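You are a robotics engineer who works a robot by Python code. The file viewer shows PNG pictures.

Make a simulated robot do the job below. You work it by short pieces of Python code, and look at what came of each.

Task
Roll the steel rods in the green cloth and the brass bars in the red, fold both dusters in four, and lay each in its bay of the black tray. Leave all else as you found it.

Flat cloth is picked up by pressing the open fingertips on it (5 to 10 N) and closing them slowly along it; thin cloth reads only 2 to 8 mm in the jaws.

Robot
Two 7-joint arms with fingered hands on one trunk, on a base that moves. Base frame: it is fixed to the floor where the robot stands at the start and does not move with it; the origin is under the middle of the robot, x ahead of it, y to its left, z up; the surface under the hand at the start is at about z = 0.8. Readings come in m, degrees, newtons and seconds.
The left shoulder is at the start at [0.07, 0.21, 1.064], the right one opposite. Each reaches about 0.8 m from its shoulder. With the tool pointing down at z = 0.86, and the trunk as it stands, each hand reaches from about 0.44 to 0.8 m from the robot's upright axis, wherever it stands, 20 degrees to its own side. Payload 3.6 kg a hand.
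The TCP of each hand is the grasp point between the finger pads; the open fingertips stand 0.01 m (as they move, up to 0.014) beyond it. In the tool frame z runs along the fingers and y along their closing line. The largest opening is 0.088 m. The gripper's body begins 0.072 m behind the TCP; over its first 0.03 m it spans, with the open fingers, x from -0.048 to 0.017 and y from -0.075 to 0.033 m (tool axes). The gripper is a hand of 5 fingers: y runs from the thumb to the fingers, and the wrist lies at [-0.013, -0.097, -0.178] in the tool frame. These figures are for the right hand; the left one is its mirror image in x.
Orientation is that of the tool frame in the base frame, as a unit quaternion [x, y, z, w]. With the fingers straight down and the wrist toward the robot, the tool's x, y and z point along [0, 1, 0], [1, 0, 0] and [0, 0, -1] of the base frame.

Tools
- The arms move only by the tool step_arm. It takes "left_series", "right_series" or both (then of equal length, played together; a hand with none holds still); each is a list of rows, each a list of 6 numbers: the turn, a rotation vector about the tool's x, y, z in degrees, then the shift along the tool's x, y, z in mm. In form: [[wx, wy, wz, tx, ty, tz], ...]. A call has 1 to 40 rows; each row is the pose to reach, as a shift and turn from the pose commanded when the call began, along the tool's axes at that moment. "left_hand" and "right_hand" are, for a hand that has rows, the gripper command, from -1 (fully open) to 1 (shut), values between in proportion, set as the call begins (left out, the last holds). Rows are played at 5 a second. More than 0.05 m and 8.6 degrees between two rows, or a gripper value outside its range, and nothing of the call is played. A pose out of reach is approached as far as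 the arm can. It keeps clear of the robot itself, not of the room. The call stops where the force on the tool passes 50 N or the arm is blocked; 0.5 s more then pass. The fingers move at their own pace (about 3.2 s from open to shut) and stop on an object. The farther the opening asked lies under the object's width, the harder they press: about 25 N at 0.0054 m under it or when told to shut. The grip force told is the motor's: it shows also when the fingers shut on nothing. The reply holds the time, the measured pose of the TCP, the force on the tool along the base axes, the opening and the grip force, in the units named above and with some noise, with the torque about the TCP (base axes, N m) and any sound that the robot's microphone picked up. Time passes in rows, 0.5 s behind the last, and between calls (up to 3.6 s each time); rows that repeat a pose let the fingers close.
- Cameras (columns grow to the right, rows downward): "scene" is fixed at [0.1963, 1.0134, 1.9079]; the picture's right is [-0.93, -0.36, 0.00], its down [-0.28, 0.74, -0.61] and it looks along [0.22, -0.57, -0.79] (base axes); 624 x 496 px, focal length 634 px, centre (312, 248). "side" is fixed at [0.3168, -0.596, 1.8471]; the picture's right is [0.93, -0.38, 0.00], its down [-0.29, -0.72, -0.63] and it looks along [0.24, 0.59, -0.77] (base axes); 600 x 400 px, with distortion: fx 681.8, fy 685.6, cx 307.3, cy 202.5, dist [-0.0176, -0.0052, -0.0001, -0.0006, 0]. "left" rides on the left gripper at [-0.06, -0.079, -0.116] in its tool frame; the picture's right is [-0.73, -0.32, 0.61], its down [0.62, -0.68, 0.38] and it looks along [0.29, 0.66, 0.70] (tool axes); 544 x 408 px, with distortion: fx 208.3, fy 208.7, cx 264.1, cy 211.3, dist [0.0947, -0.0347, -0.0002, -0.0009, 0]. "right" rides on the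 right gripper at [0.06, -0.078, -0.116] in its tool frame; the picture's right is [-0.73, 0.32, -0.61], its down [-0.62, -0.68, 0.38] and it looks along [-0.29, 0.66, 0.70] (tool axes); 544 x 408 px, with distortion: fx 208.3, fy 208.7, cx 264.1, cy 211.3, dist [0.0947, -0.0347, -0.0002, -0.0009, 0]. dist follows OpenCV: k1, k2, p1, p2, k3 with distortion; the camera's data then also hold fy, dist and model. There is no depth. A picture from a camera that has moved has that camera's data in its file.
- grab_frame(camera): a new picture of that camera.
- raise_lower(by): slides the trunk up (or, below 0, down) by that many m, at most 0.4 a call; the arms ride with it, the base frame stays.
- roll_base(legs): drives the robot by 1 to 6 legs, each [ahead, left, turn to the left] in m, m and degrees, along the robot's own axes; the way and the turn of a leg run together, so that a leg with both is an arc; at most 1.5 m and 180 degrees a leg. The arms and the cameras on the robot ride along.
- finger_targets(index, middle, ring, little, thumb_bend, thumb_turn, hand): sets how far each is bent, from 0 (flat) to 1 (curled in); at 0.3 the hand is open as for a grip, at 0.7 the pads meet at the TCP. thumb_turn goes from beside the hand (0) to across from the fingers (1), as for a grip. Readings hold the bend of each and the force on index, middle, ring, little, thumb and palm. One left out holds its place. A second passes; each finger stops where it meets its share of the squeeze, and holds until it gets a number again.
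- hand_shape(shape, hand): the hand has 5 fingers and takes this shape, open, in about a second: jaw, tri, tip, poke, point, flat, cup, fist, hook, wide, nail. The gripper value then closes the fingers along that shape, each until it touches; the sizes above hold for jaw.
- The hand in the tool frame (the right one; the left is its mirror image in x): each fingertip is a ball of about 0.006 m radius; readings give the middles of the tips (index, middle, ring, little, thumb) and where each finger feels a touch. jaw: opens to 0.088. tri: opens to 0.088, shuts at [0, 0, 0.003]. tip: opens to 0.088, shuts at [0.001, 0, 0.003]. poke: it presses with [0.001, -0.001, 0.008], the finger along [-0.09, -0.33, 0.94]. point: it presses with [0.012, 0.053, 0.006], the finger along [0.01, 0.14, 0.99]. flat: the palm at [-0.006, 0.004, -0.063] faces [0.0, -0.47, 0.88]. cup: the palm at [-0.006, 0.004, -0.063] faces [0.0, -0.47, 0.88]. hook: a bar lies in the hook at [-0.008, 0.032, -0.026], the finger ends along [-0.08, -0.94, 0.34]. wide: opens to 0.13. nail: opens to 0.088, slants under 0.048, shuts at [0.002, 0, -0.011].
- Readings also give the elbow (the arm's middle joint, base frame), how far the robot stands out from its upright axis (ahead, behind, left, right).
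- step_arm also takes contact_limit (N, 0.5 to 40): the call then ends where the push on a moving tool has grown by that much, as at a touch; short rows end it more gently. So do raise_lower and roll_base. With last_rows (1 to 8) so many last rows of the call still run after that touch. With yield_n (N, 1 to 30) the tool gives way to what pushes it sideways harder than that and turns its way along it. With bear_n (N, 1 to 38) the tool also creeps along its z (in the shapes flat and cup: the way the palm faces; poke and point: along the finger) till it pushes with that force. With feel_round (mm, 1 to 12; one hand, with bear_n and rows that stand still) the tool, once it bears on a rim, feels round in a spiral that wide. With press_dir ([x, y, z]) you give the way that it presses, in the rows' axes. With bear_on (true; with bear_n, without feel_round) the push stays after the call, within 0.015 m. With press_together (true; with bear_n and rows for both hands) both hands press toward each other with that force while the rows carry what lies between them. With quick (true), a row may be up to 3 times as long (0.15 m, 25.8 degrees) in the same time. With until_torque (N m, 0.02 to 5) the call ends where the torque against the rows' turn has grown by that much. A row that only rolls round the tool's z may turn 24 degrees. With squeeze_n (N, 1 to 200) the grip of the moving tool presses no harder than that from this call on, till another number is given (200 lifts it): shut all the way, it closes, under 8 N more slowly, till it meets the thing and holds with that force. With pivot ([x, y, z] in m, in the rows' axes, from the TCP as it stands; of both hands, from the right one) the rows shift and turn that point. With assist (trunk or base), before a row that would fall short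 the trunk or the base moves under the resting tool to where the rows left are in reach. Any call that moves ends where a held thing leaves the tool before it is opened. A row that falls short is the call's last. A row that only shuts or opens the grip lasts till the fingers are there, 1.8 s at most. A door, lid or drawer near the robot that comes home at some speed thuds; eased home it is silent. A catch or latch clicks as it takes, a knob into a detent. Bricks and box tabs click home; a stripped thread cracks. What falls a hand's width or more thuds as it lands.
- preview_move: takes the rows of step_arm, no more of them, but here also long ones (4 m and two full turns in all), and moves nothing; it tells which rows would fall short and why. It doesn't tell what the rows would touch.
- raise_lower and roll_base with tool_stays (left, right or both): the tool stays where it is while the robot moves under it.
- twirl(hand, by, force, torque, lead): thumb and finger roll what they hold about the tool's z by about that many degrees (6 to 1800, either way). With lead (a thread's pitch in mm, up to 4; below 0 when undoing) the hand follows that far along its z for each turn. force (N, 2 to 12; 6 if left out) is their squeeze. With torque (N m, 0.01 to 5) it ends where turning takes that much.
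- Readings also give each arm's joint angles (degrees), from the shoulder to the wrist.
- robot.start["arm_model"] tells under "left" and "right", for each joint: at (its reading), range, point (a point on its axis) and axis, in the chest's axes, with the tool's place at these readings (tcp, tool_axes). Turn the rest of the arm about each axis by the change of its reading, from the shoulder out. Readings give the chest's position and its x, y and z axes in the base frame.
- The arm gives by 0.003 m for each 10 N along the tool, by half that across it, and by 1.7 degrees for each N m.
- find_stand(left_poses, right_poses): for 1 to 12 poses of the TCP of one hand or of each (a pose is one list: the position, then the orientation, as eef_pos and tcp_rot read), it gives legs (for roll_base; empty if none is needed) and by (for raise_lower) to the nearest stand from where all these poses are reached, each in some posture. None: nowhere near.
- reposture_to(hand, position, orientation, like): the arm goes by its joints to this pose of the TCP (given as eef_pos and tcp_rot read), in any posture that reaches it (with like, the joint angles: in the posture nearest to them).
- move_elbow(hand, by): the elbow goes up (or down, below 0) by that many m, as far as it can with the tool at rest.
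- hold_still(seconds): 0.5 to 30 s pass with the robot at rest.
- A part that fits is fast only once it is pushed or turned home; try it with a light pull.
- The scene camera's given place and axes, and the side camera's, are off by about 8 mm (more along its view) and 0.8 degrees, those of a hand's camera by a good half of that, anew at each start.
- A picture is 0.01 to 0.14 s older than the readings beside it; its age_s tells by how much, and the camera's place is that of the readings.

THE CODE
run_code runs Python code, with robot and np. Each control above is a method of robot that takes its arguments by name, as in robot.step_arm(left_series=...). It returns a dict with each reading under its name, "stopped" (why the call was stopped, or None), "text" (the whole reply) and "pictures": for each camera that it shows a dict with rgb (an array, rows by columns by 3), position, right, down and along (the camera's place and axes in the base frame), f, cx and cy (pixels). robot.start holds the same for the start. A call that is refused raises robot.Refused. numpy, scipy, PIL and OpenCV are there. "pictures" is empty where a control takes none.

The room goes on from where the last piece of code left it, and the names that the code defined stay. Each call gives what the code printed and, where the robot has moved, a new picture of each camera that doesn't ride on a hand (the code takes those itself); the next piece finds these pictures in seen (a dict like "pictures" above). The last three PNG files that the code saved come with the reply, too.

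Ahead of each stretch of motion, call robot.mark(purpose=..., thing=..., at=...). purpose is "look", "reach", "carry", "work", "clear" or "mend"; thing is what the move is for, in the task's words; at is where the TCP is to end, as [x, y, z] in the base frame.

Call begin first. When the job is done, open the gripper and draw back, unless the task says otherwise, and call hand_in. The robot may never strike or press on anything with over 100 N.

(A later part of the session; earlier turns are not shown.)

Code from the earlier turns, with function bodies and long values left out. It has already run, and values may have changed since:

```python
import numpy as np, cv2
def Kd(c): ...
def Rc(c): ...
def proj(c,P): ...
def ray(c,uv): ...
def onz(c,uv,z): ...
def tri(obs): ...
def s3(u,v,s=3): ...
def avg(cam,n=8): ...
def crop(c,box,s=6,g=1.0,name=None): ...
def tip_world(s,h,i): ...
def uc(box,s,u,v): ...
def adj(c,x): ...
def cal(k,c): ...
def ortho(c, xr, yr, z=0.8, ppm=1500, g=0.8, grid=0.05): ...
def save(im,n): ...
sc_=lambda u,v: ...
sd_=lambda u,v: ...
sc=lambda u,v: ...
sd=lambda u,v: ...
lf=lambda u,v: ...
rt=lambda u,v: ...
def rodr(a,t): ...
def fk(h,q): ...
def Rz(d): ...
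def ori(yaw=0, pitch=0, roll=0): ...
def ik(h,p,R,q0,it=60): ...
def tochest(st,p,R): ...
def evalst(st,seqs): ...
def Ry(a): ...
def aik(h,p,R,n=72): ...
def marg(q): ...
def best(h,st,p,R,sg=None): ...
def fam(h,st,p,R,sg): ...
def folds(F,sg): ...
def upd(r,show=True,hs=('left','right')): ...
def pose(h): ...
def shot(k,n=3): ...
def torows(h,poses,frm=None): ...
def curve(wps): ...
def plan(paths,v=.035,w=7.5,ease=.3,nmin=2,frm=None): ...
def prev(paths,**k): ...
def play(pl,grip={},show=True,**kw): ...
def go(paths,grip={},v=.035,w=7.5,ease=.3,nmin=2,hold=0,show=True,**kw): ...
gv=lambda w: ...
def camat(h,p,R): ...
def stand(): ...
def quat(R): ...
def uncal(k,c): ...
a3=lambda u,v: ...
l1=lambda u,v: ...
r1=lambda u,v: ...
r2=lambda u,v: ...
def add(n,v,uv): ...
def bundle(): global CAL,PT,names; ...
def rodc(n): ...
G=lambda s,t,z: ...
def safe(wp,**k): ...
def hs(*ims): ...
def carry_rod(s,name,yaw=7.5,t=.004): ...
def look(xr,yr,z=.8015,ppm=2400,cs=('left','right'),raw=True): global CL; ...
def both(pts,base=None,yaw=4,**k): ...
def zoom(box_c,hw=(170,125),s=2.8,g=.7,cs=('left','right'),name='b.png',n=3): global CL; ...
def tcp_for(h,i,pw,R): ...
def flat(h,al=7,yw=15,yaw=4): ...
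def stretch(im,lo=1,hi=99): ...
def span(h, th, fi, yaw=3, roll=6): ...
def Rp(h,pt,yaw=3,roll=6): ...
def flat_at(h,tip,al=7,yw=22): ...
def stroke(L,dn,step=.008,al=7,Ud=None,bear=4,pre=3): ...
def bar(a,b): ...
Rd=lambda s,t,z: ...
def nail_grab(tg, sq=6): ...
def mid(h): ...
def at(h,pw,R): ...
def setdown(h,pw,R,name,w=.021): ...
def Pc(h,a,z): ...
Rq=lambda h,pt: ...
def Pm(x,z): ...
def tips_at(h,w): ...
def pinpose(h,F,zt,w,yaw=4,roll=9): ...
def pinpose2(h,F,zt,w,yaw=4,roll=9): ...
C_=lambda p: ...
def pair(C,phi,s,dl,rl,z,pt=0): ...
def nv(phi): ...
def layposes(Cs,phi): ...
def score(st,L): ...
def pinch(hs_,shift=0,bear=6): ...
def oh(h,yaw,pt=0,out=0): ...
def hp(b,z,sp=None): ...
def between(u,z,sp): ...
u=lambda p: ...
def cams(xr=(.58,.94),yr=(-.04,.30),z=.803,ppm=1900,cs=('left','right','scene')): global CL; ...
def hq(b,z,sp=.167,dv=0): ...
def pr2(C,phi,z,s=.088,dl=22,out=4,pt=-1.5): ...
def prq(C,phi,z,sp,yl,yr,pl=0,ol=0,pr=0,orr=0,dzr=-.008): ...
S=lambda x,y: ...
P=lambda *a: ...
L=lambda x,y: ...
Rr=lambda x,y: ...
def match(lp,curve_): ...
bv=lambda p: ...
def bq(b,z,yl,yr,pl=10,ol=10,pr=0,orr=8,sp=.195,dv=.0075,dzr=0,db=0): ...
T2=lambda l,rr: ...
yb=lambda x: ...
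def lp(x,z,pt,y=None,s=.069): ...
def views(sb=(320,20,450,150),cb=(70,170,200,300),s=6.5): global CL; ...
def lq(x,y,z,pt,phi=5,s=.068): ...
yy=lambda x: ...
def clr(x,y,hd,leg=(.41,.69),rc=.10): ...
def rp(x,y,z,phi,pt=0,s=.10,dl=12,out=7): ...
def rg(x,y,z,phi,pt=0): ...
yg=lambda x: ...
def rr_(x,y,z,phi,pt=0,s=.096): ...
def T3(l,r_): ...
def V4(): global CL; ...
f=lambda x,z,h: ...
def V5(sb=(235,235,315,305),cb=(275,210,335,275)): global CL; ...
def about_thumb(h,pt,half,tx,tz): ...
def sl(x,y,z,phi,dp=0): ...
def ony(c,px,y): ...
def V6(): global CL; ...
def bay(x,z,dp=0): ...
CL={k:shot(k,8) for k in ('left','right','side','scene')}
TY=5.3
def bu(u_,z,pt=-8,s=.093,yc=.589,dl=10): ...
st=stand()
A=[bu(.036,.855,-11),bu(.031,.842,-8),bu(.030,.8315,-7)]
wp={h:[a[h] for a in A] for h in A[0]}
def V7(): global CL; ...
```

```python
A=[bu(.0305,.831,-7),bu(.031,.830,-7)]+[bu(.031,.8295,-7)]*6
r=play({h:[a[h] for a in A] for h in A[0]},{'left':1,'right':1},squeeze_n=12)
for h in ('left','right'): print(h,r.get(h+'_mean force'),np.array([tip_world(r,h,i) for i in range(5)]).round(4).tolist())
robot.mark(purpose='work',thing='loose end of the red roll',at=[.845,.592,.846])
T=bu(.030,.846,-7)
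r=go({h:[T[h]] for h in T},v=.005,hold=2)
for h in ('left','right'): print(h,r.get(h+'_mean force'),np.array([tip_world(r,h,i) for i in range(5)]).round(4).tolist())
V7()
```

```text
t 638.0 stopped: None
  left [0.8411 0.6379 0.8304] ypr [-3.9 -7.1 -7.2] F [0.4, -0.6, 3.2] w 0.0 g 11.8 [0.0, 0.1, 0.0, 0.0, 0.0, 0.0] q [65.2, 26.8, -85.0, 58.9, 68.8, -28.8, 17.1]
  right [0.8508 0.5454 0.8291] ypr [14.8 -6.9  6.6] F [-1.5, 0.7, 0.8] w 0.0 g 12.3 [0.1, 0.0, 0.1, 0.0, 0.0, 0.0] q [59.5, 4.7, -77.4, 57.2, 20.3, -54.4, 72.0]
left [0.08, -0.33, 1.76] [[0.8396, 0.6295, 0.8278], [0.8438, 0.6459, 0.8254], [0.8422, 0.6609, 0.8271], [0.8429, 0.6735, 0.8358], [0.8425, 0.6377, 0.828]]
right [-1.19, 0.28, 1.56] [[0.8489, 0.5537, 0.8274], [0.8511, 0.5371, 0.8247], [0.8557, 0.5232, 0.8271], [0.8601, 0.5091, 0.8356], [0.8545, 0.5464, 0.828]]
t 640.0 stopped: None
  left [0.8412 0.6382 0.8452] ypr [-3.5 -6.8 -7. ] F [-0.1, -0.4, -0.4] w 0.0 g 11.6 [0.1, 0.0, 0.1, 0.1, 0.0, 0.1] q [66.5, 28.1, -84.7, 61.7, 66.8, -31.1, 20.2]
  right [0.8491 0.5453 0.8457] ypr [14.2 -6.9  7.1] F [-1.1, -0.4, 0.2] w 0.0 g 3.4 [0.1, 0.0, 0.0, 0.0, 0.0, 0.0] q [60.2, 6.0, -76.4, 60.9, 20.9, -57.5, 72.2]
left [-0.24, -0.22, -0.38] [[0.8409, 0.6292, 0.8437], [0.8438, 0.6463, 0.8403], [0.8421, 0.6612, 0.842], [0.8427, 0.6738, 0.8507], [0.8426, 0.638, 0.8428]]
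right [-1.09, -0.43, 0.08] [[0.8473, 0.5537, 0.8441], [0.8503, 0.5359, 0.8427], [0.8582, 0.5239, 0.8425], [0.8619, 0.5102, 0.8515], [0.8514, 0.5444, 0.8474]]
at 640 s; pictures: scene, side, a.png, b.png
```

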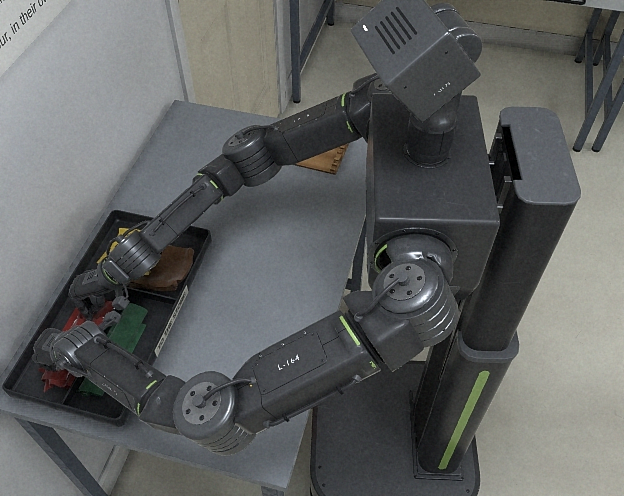

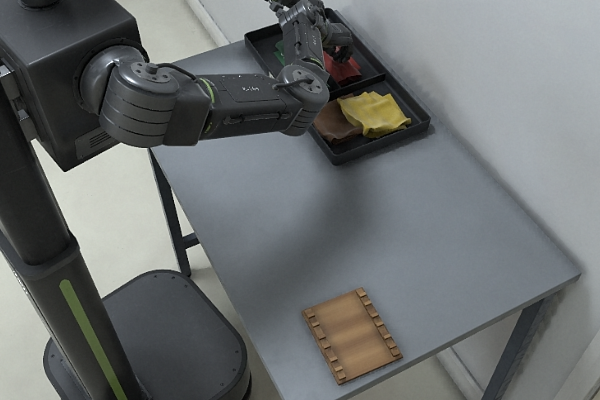

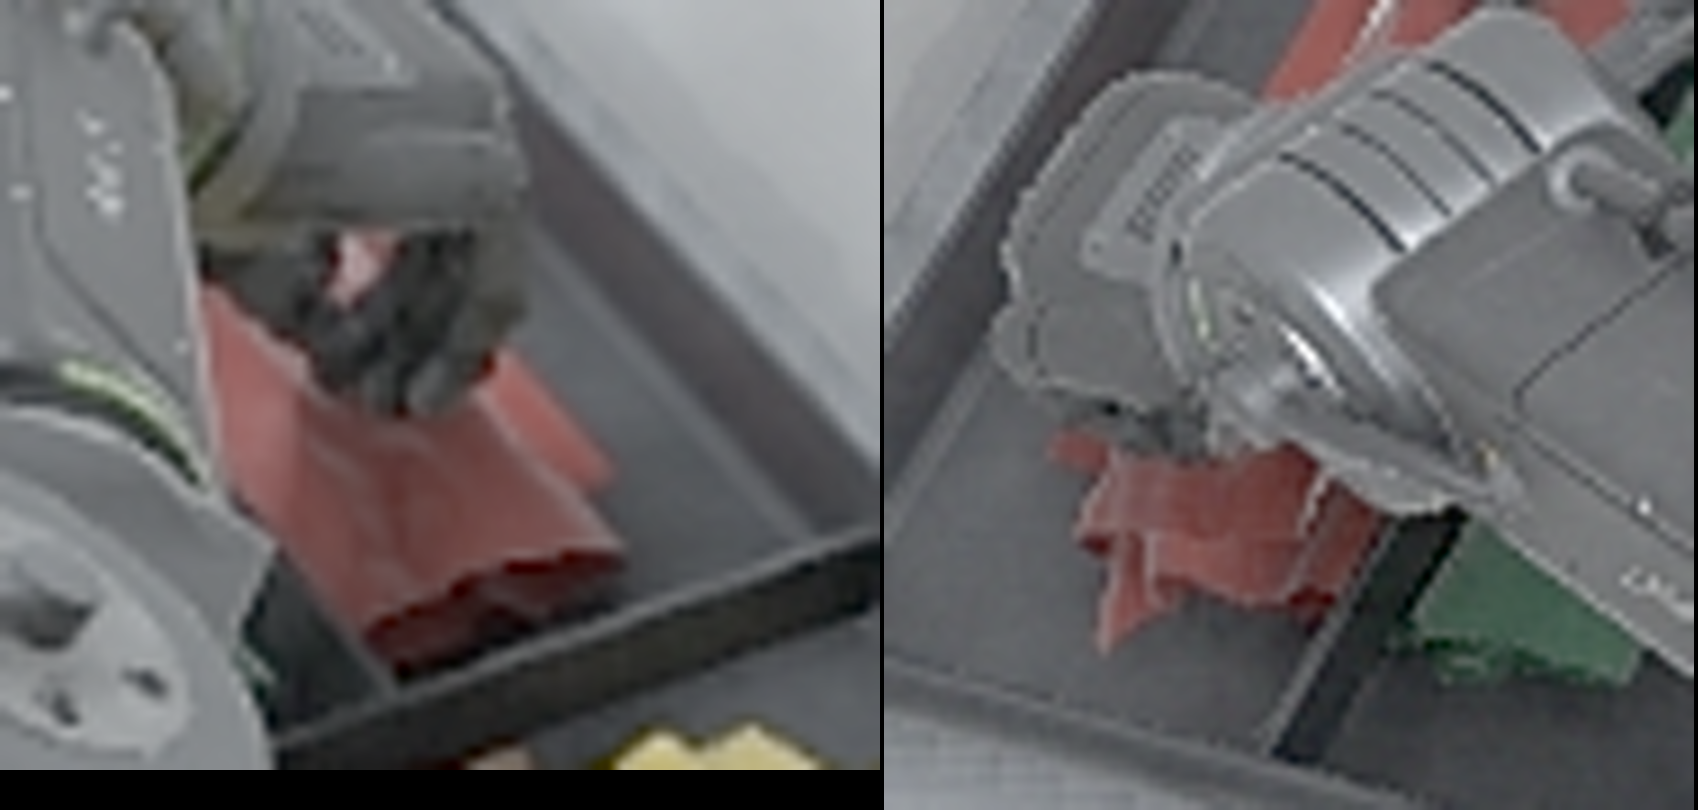

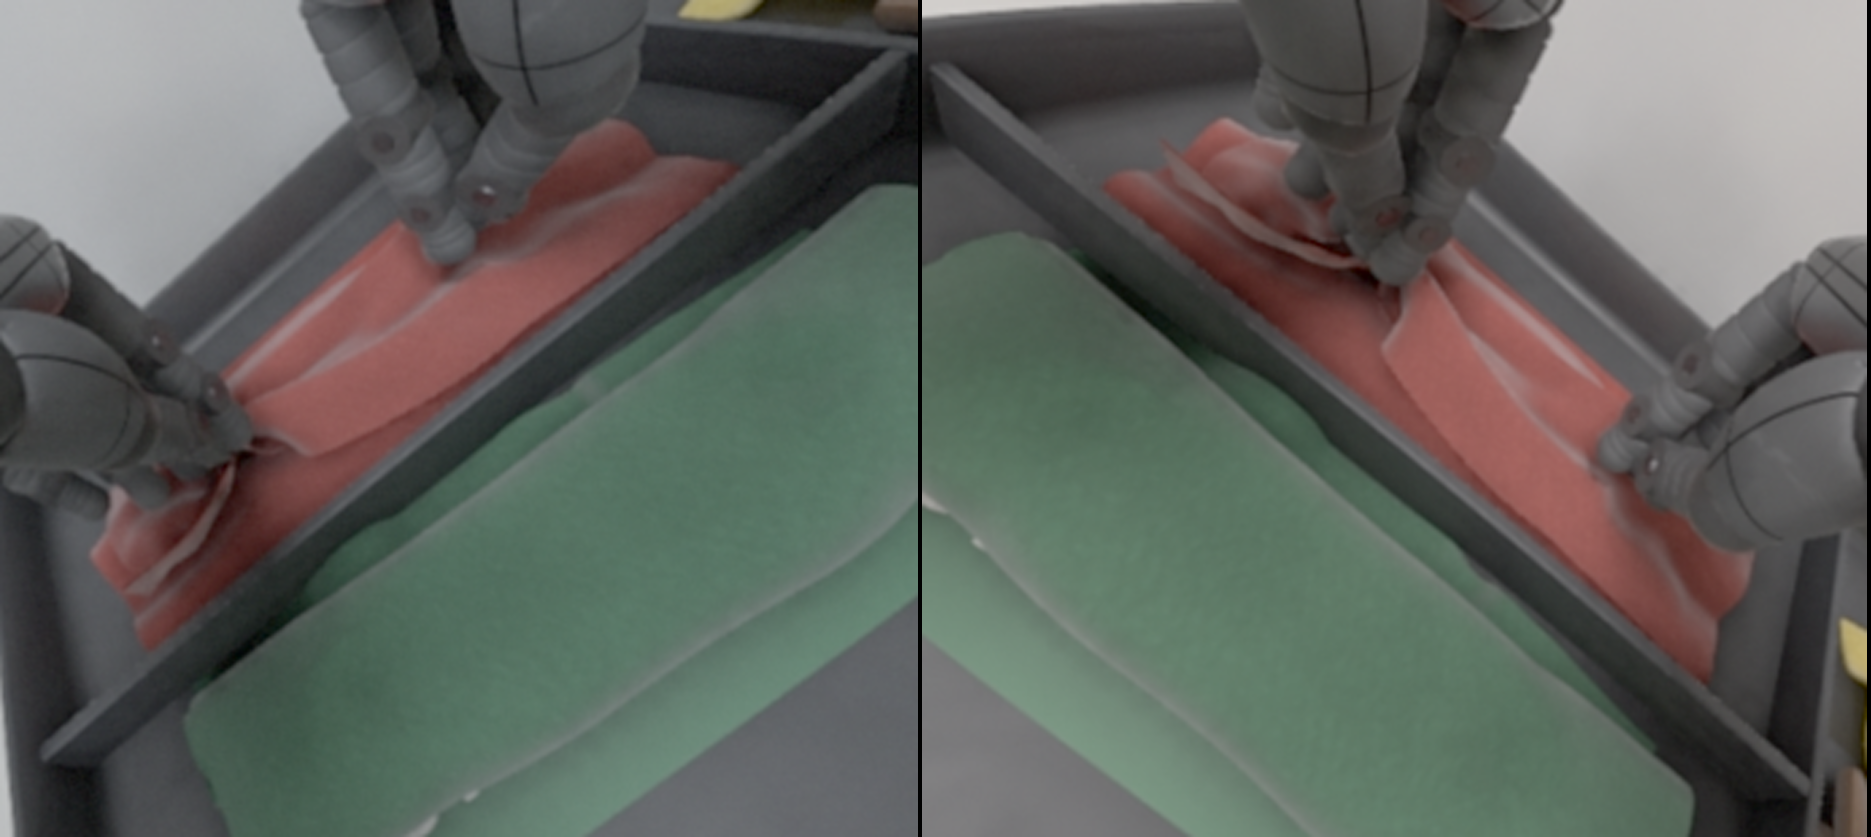

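```python
robot.mark(purpose='mend',thing='loose end of the red roll',at=[.85,.638,.872])
L=bu(.040,.872,-7,s=.090)['left'];Rr=bu(.028,.868,-9)['right']
wp={'left':[L],'right':[Rr]}
if safe(wp,v=.006):
    r=go(wp,{'right':gv(.028)},v=.006,hold=2)
    for h in ('left','right'): print(h,r.get(h+'_mean force'),np.array([tip_world(r,h,i) for i in range(5)]).round(4).tolist())
V7()
```

```text
t 642.0 stopped: None
  left [0.8509 0.6375 0.8722] ypr [-4.  -6.7 -7. ] F [-0.1, 0.2, 0.1] w 0.0 g 12.4 [0.0, 0.0, 0.0, 0.0, 0.0, 0.1] q [69.0, 27.6, -83.5, 61.5, 69.5, -34.1, 17.8]
  right [0.8473 0.5457 0.8679] ypr [14.2 -8.9  7.2] F [-0.5, -1.1, -0.1] w 0.0266 g 0.1 [0.0, 0.0, 0.0, 0.1, 0.1, 0.0] q [61.8, 8.0, -77.6, 66.2, 20.0, -60.1, 74.8]
left [0.14, 0.24, 0.27] [[0.8506, 0.6286, 0.8707], [0.8536, 0.6456, 0.8673], [0.852, 0.6605, 0.869], [0.8527, 0.6731, 0.8778], [0.8523, 0.6373, 0.8698]]
right [-0.64, -1.15, -0.11] [[0.8658, 0.5561, 0.8675], [0.8688, 0.5429, 0.8672], [0.8728, 0.5294, 0.8674], [0.8769, 0.5142, 0.8768], [0.8284, 0.5407, 0.8619]]
at 642 s; pictures: scene, side, a.png, b.png
```

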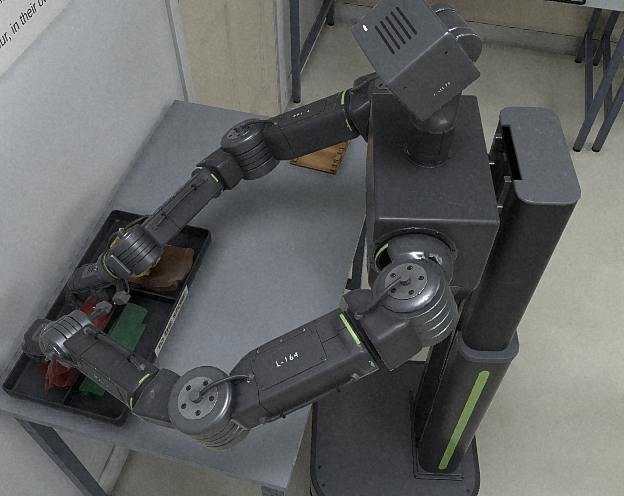

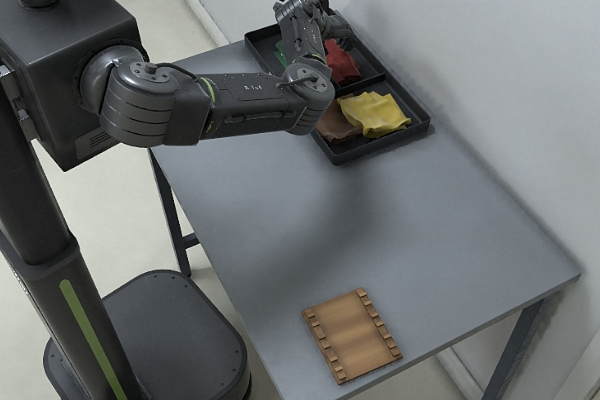

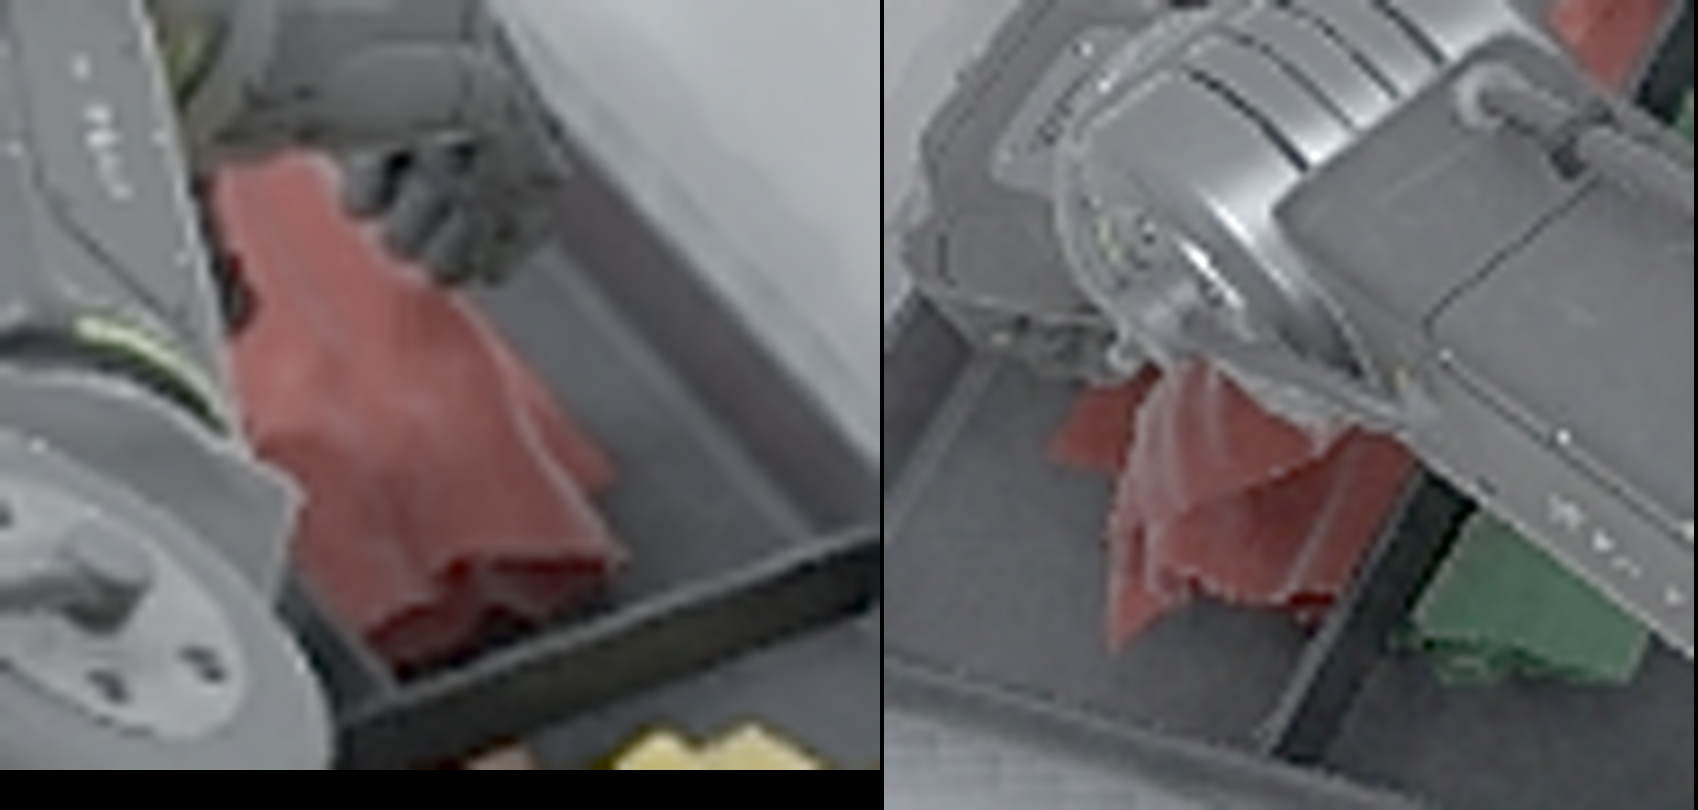

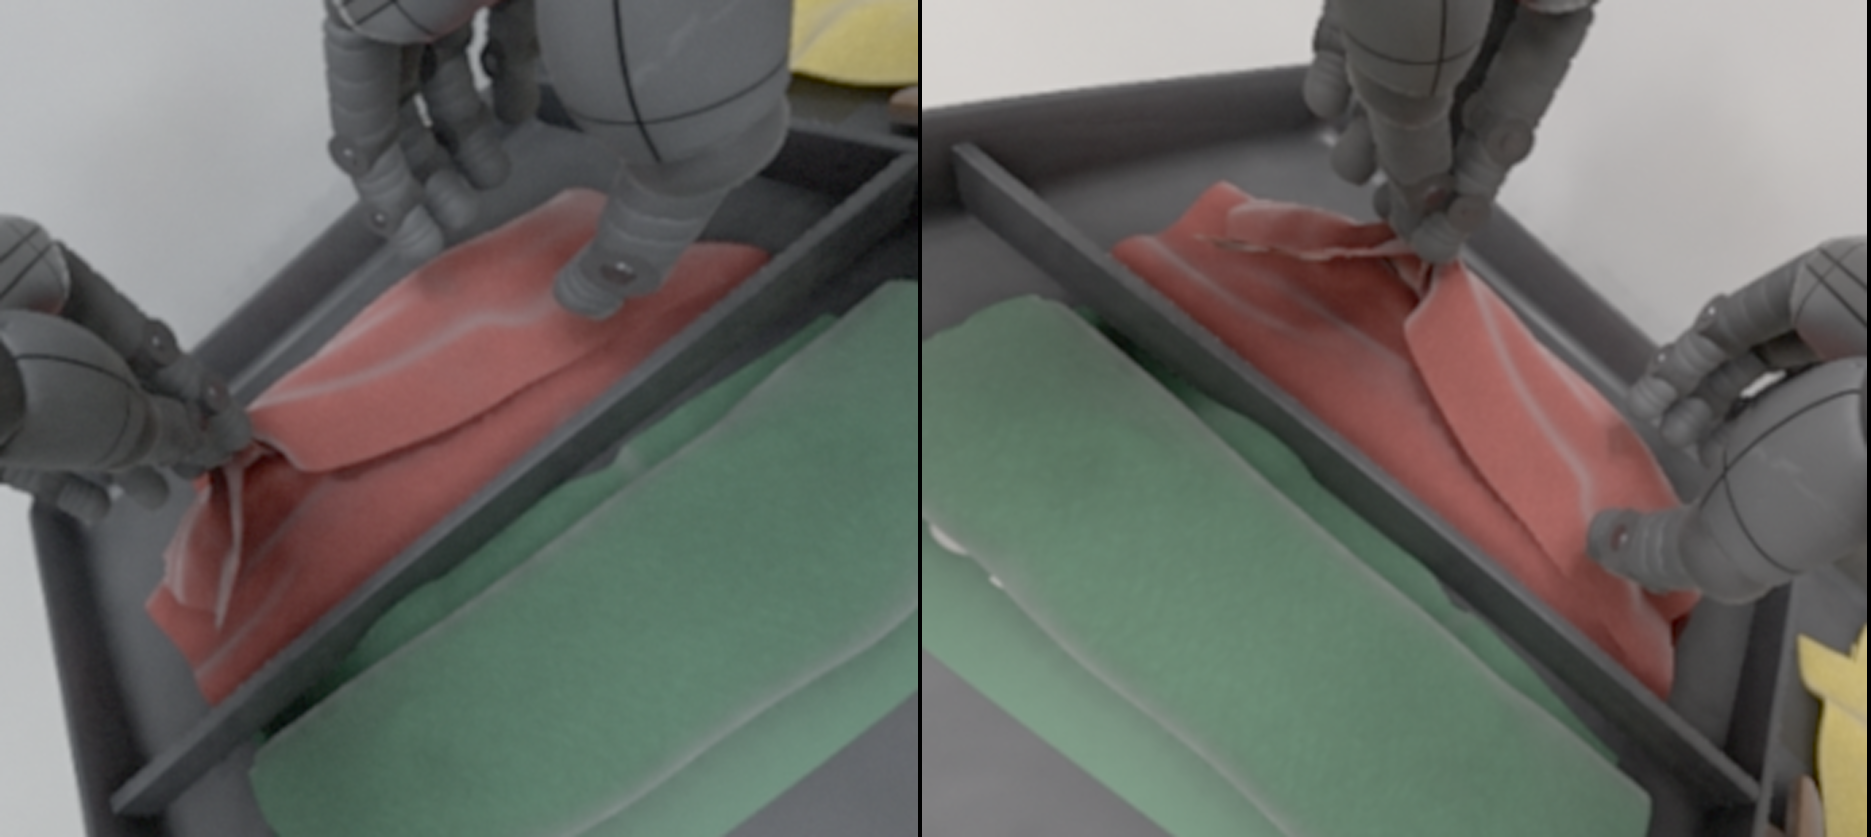

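```python
def T7(l,r_): return tri([(CL['left'],(190+l[0]/2.7,80+l[1]/2.7)),(CL['right'],((r_[0]-922)/2.7,80+r_[1]/2.7))])
for n,l,r_ in [('ridge',(485,318),(1588,480)),('hem kink',(300,468),(1406,325)),('hem r',(600,345),(1560,572)),('bulge',(450,270),(1620,435)),('innerL',(150,603),(1222,184)),('tailL',(220,628),(1195,238)),('rearL',(212,700),(1114,246))]:
    print(n,T7(l,r_))
save(hs(*[ortho(CL[k],(.78,.95),(.45,.73),z=.83,ppm=3300,grid=.02) for k in ('left','right')]),'b.png')
save(hs(*[ortho(CL[k],(.78,.95),(.45,.73),z=.82,ppm=3300,grid=.02) for k in ('side','scene')]),'a.png')
```

```text
ridge (array([0.8558, 0.5503, 0.8362]), [array([-0.2, -1. ]), array([-1. ,  0.4])])
hem kink (array([0.8481, 0.6224, 0.8394]), [array([-0.1, -0.2]), array([-0.3,  0.1])])
hem r (array([0.825 , 0.5409, 0.8406]), [array([0.1, 0.4]), array([ 0.3, -0.2])])
bulge (array([0.8571, 0.5538, 0.8604]), [array([0.1, 0.2]), array([ 0.2, -0.1])])
innerL (array([0.8493, 0.6938, 0.8264]), [array([-0. , -0.2]), array([-0.2,  0. ])])
tailL (array([0.8173, 0.6625, 0.8478]), [array([-0.1, -0.4]), array([-0.5,  0.1])])
rearL (array([0.8134, 0.6826, 0.8252]), [array([-0.2, -1.2]), array([-1.6,  0.2])])
at 642 s; pictures: b.png, a.png
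```

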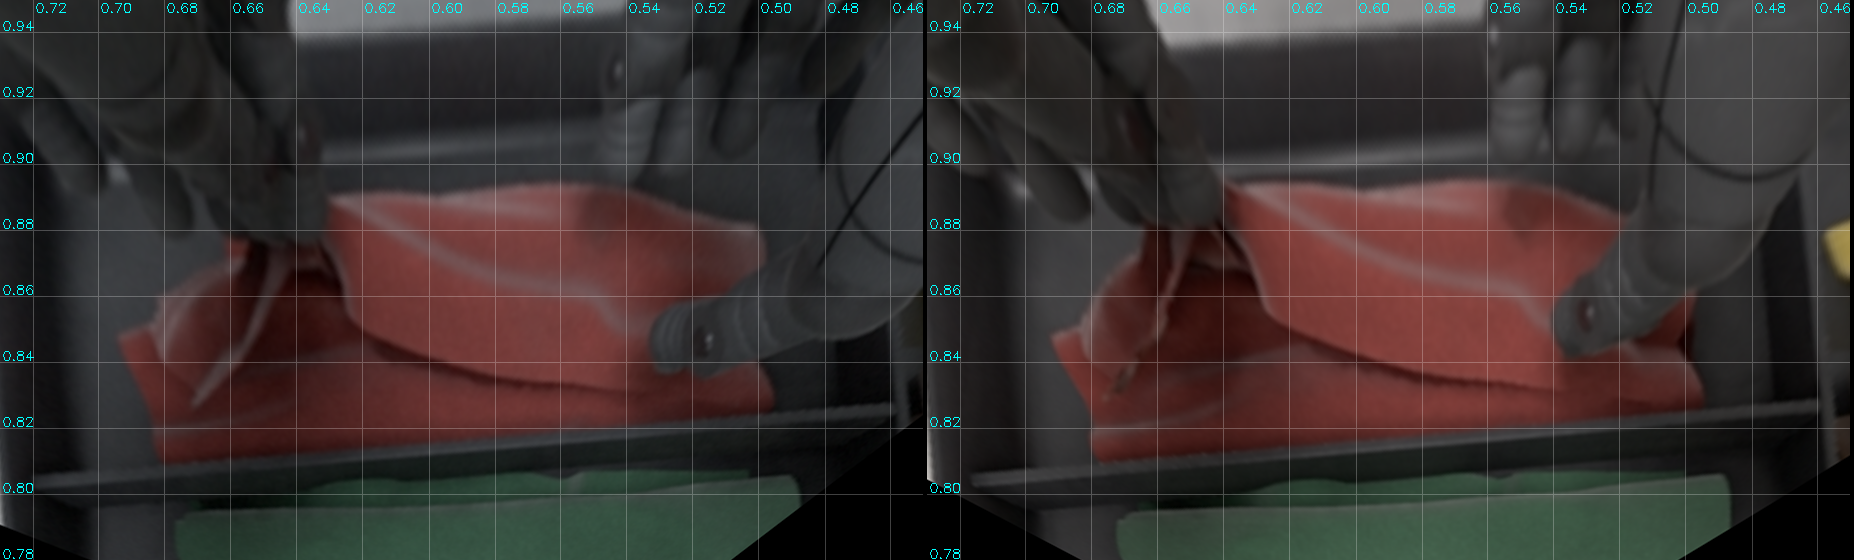

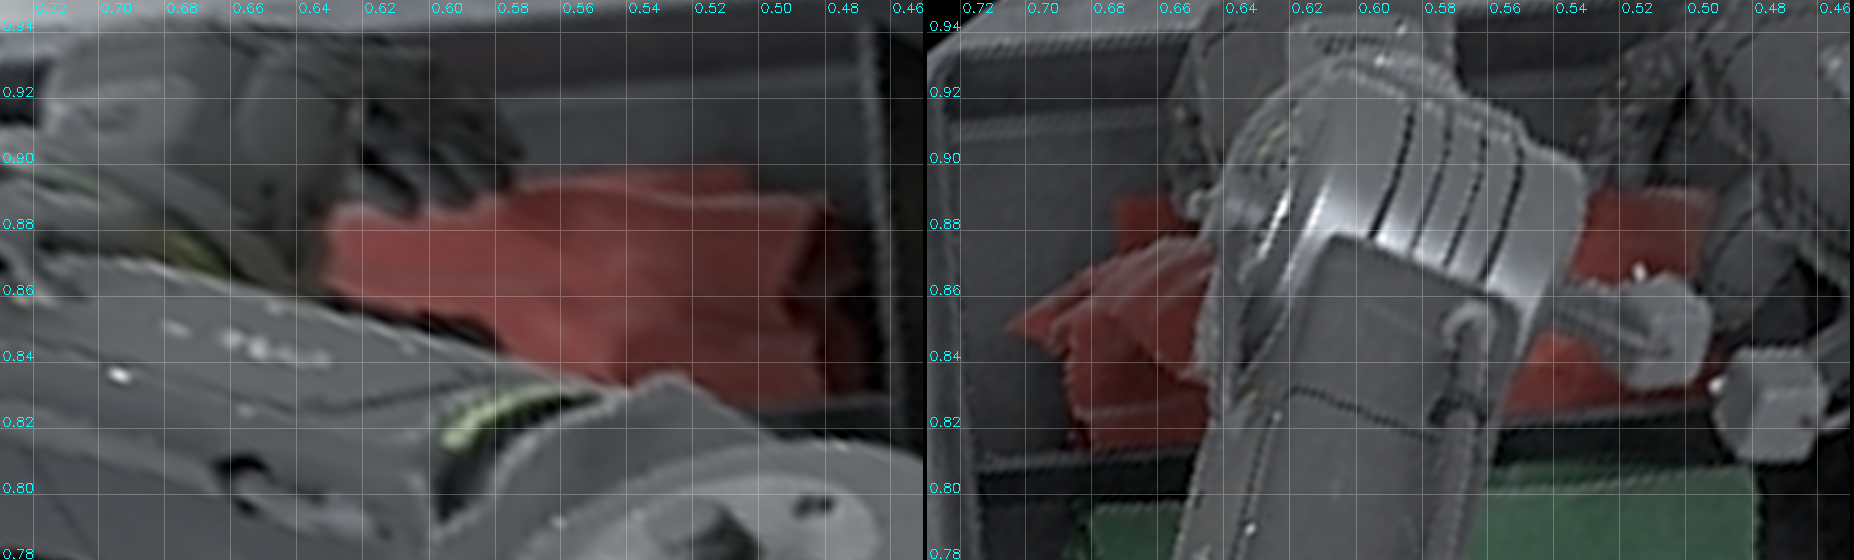

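```python
robot.mark(purpose='reach',thing='loose end of the red roll',at=[.854,.548,.831])
A=[bu(.035,.85,-8,s=.088),bu(.034,.831,-7,s=.088)]
L=bu(.036,.868,-7,s=.094)['left']
wp={'right':[a['right'] for a in A],'left':[L]}
if safe(wp,v=.009):
    r=go(wp,{'right':gv(.031)},v=.009,hold=1,contact_limit=4)
    print(np.array([tip_world(r,'right',i) for i in range(5)]).round(4).tolist())
V7()
```

```text
t 645.0 stopped: None
  right [0.8533 0.5483 0.8312] ypr [14.7 -7.1  6.9] F [-1.2, -0.2, 0.4] w 0.0286 g 0.1 [0.0, 0.1, 0.0, 0.0, 0.0, 0.0] q [59.9, 4.3, -77.7, 56.4, 20.5, -53.9, 72.2]
  left [0.8471 0.6398 0.8681] ypr [-4.1 -6.7 -7.2] F [0.1, 0.2, 0.1] w 0.0 g 11.9 [0.1, 0.0, 0.0, 0.0, 0.1, 0.0] q [68.4, 28.3, -83.5, 62.3, 69.0, -33.7, 18.0]
[[0.8722, 0.5585, 0.8305], [0.8763, 0.545, 0.8298], [0.8807, 0.5323, 0.8304], [0.8842, 0.5178, 0.8394], [0.8329, 0.542, 0.8261]]
at 645 s; pictures: scene, side, a.png, b.png
```

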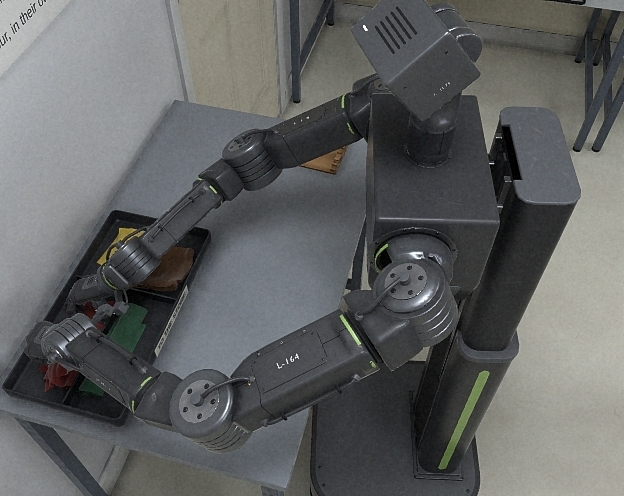

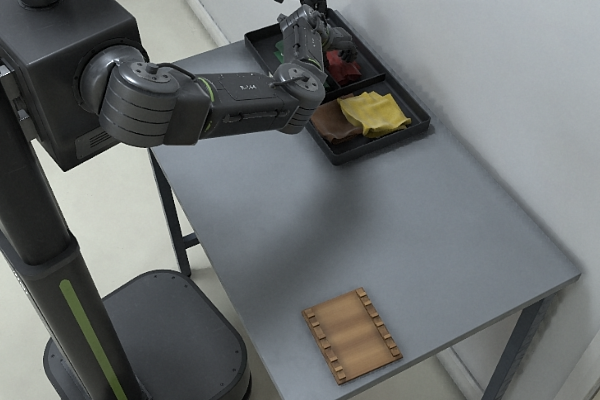

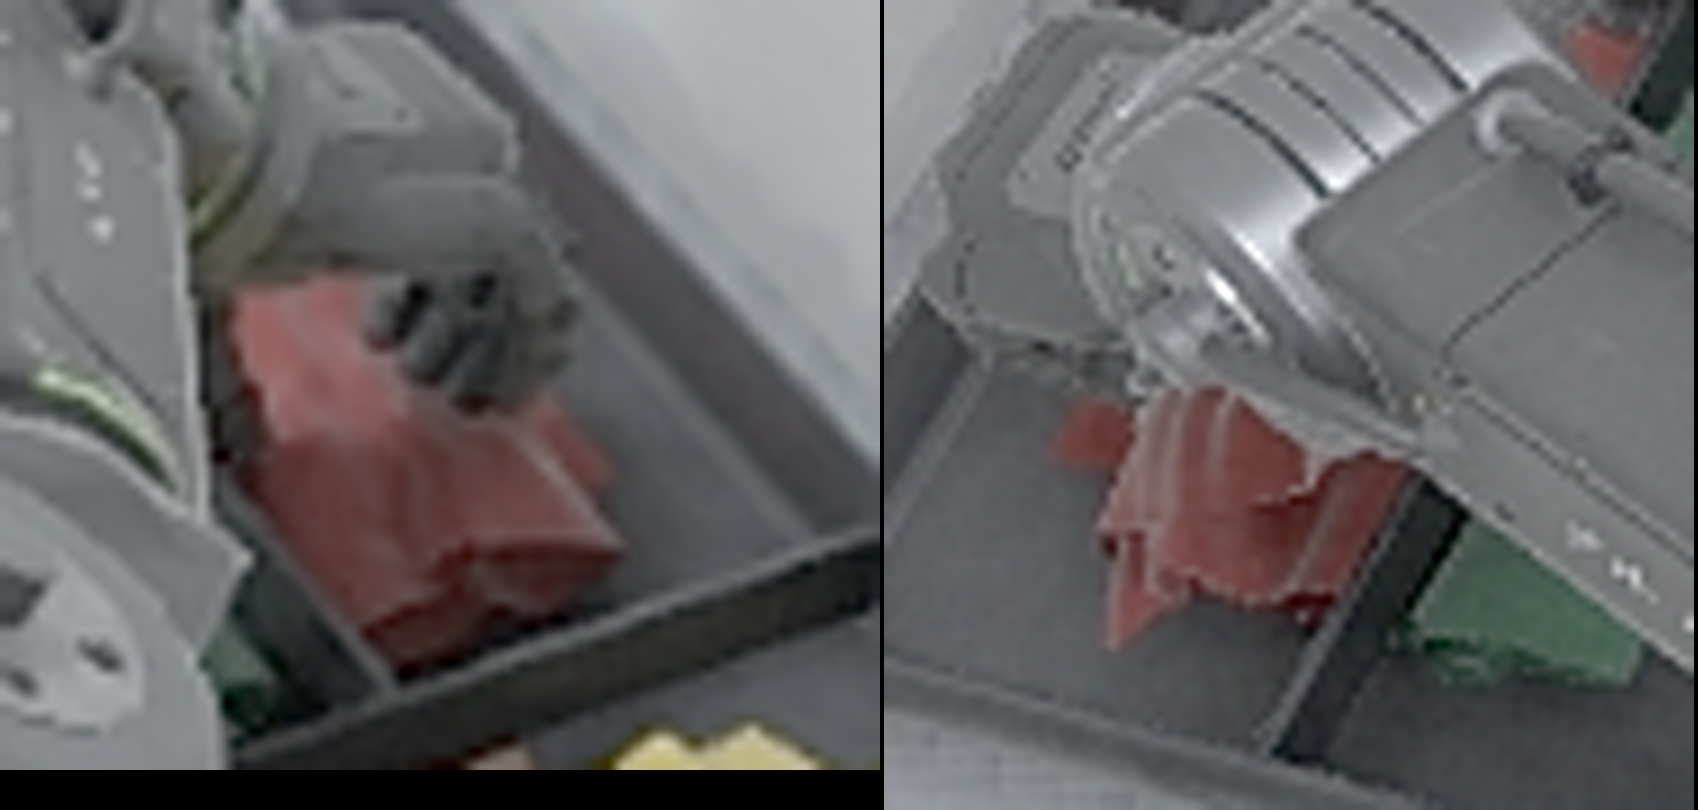

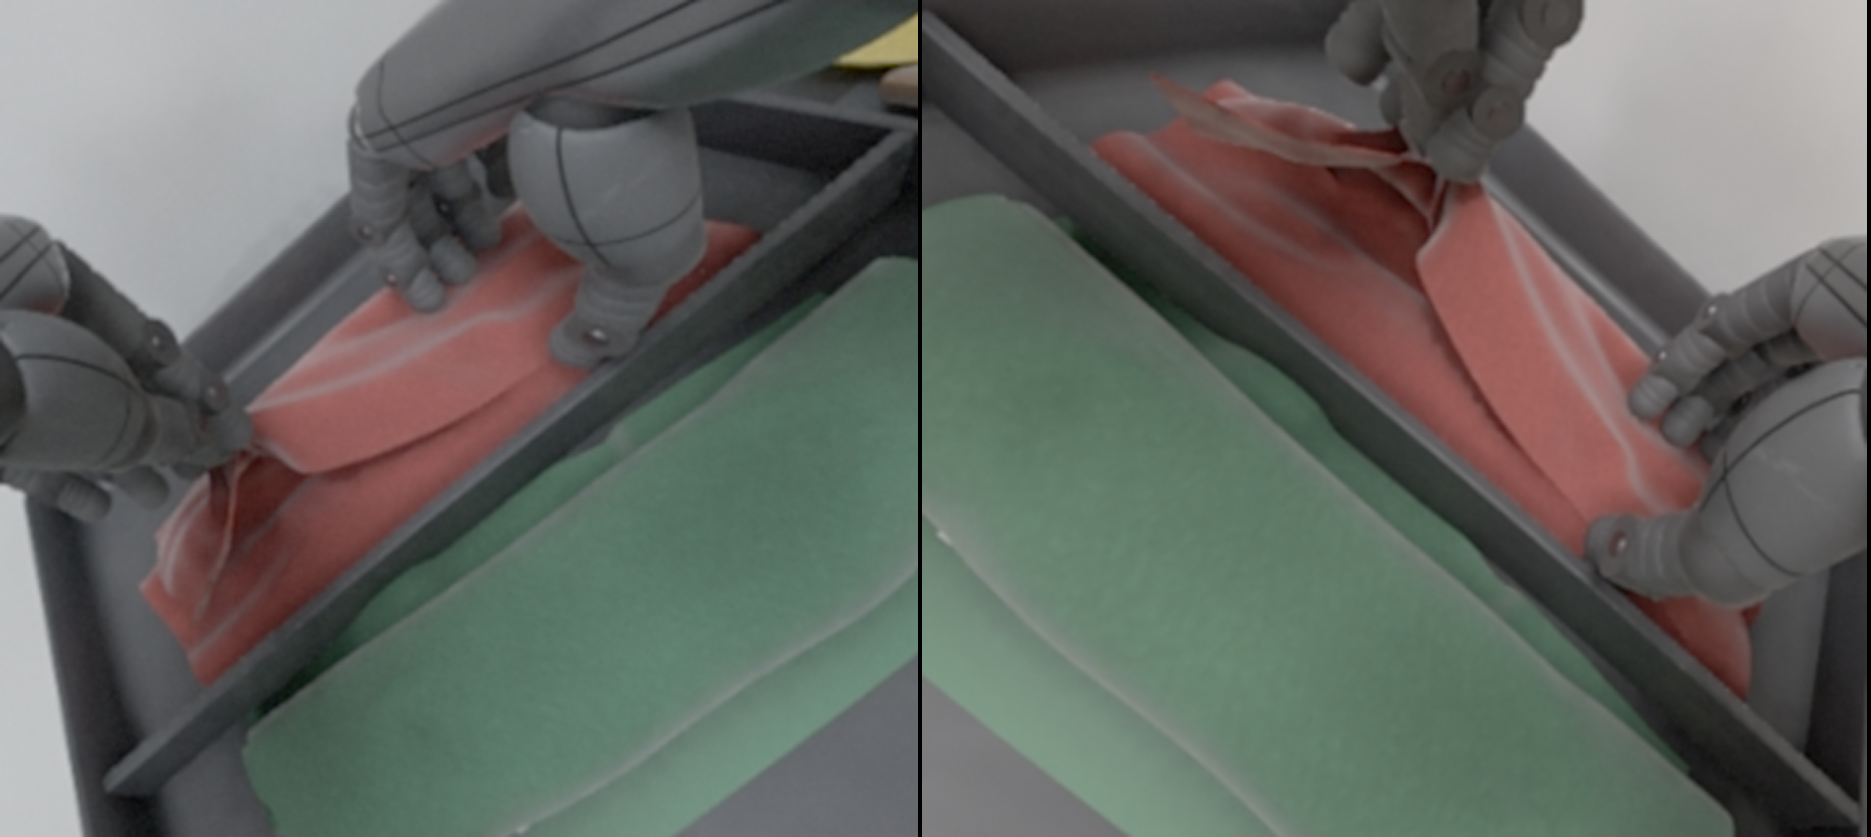

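```python
A=[bu(.034,.830,-7,s=.088)['right']]*9
r=play({'right':A},{'right':1},squeeze_n=10)
print(r.get('right_mean force'),np.array([tip_world(r,'right',i) for i in range(5)]).round(4).tolist())
robot.mark(purpose='work',thing='loose end of the red roll',at=[.838,.59,.855])
T=bu(.022,.854,-7,s=.094)
r=go({h:[T[h]] for h in T},v=.006,hold=2)
for h in ('left','right'): print(h,r.get(h+'_mean force'),np.array([tip_world(r,h,i) for i in range(5)]).round(4).tolist())
V7()
```

```text
t 647.1 stopped: None
  right [0.8533 0.5484 0.8304] ypr [14.2 -7.2  6.9] F [-1.5, -0.6, 3.0] w 0.0 g 9.7 [0.0, 0.0, 0.0, 0.1, 0.0, 0.0] q [59.8, 4.0, -77.6, 55.9, 20.3, -54.1, 72.6]
[-1.47, -0.65, 2.37] [[0.8566, 0.5523, 0.8272], [0.8579, 0.5413, 0.8253], [0.8575, 0.5263, 0.8271], [0.8617, 0.5125, 0.8361], [0.8481, 0.5462, 0.8248]]
t 648.8 stopped: None
  left [0.8332 0.6375 0.8536] ypr [-3.5 -7.1 -6.9] F [0.5, -0.8, 0.1] w 0.0 g 11.8 [0.1, 0.0, 0.1, 0.0, 0.0, 0.0] q [66.3, 30.5, -83.8, 66.4, 63.4, -32.4, 23.6]
  right [0.8417 0.5439 0.8534] ypr [14.5 -6.6  7.1] F [0.2, 0.7, -0.8] w 0.0 g 10.1 [0.1, 0.0, 0.1, 0.1, 0.0, 0.0] q [60.4, 7.4, -76.5, 64.6, 21.3, -59.7, 72.6]
left [0.37, -0.59, 0.45] [[0.8323, 0.6296, 0.8516], [0.8358, 0.6456, 0.8487], [0.8341, 0.6605, 0.8504], [0.8347, 0.6731, 0.8592], [0.8346, 0.6373, 0.8512]]
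right [-0.02, 0.55, -0.8] [[0.8439, 0.5479, 0.8517], [0.8463, 0.5368, 0.8482], [0.8461, 0.5218, 0.85], [0.8504, 0.5081, 0.859], [0.8365, 0.5417, 0.8479]]
at 649 s; pictures: scene, side, a.png, b.png
```

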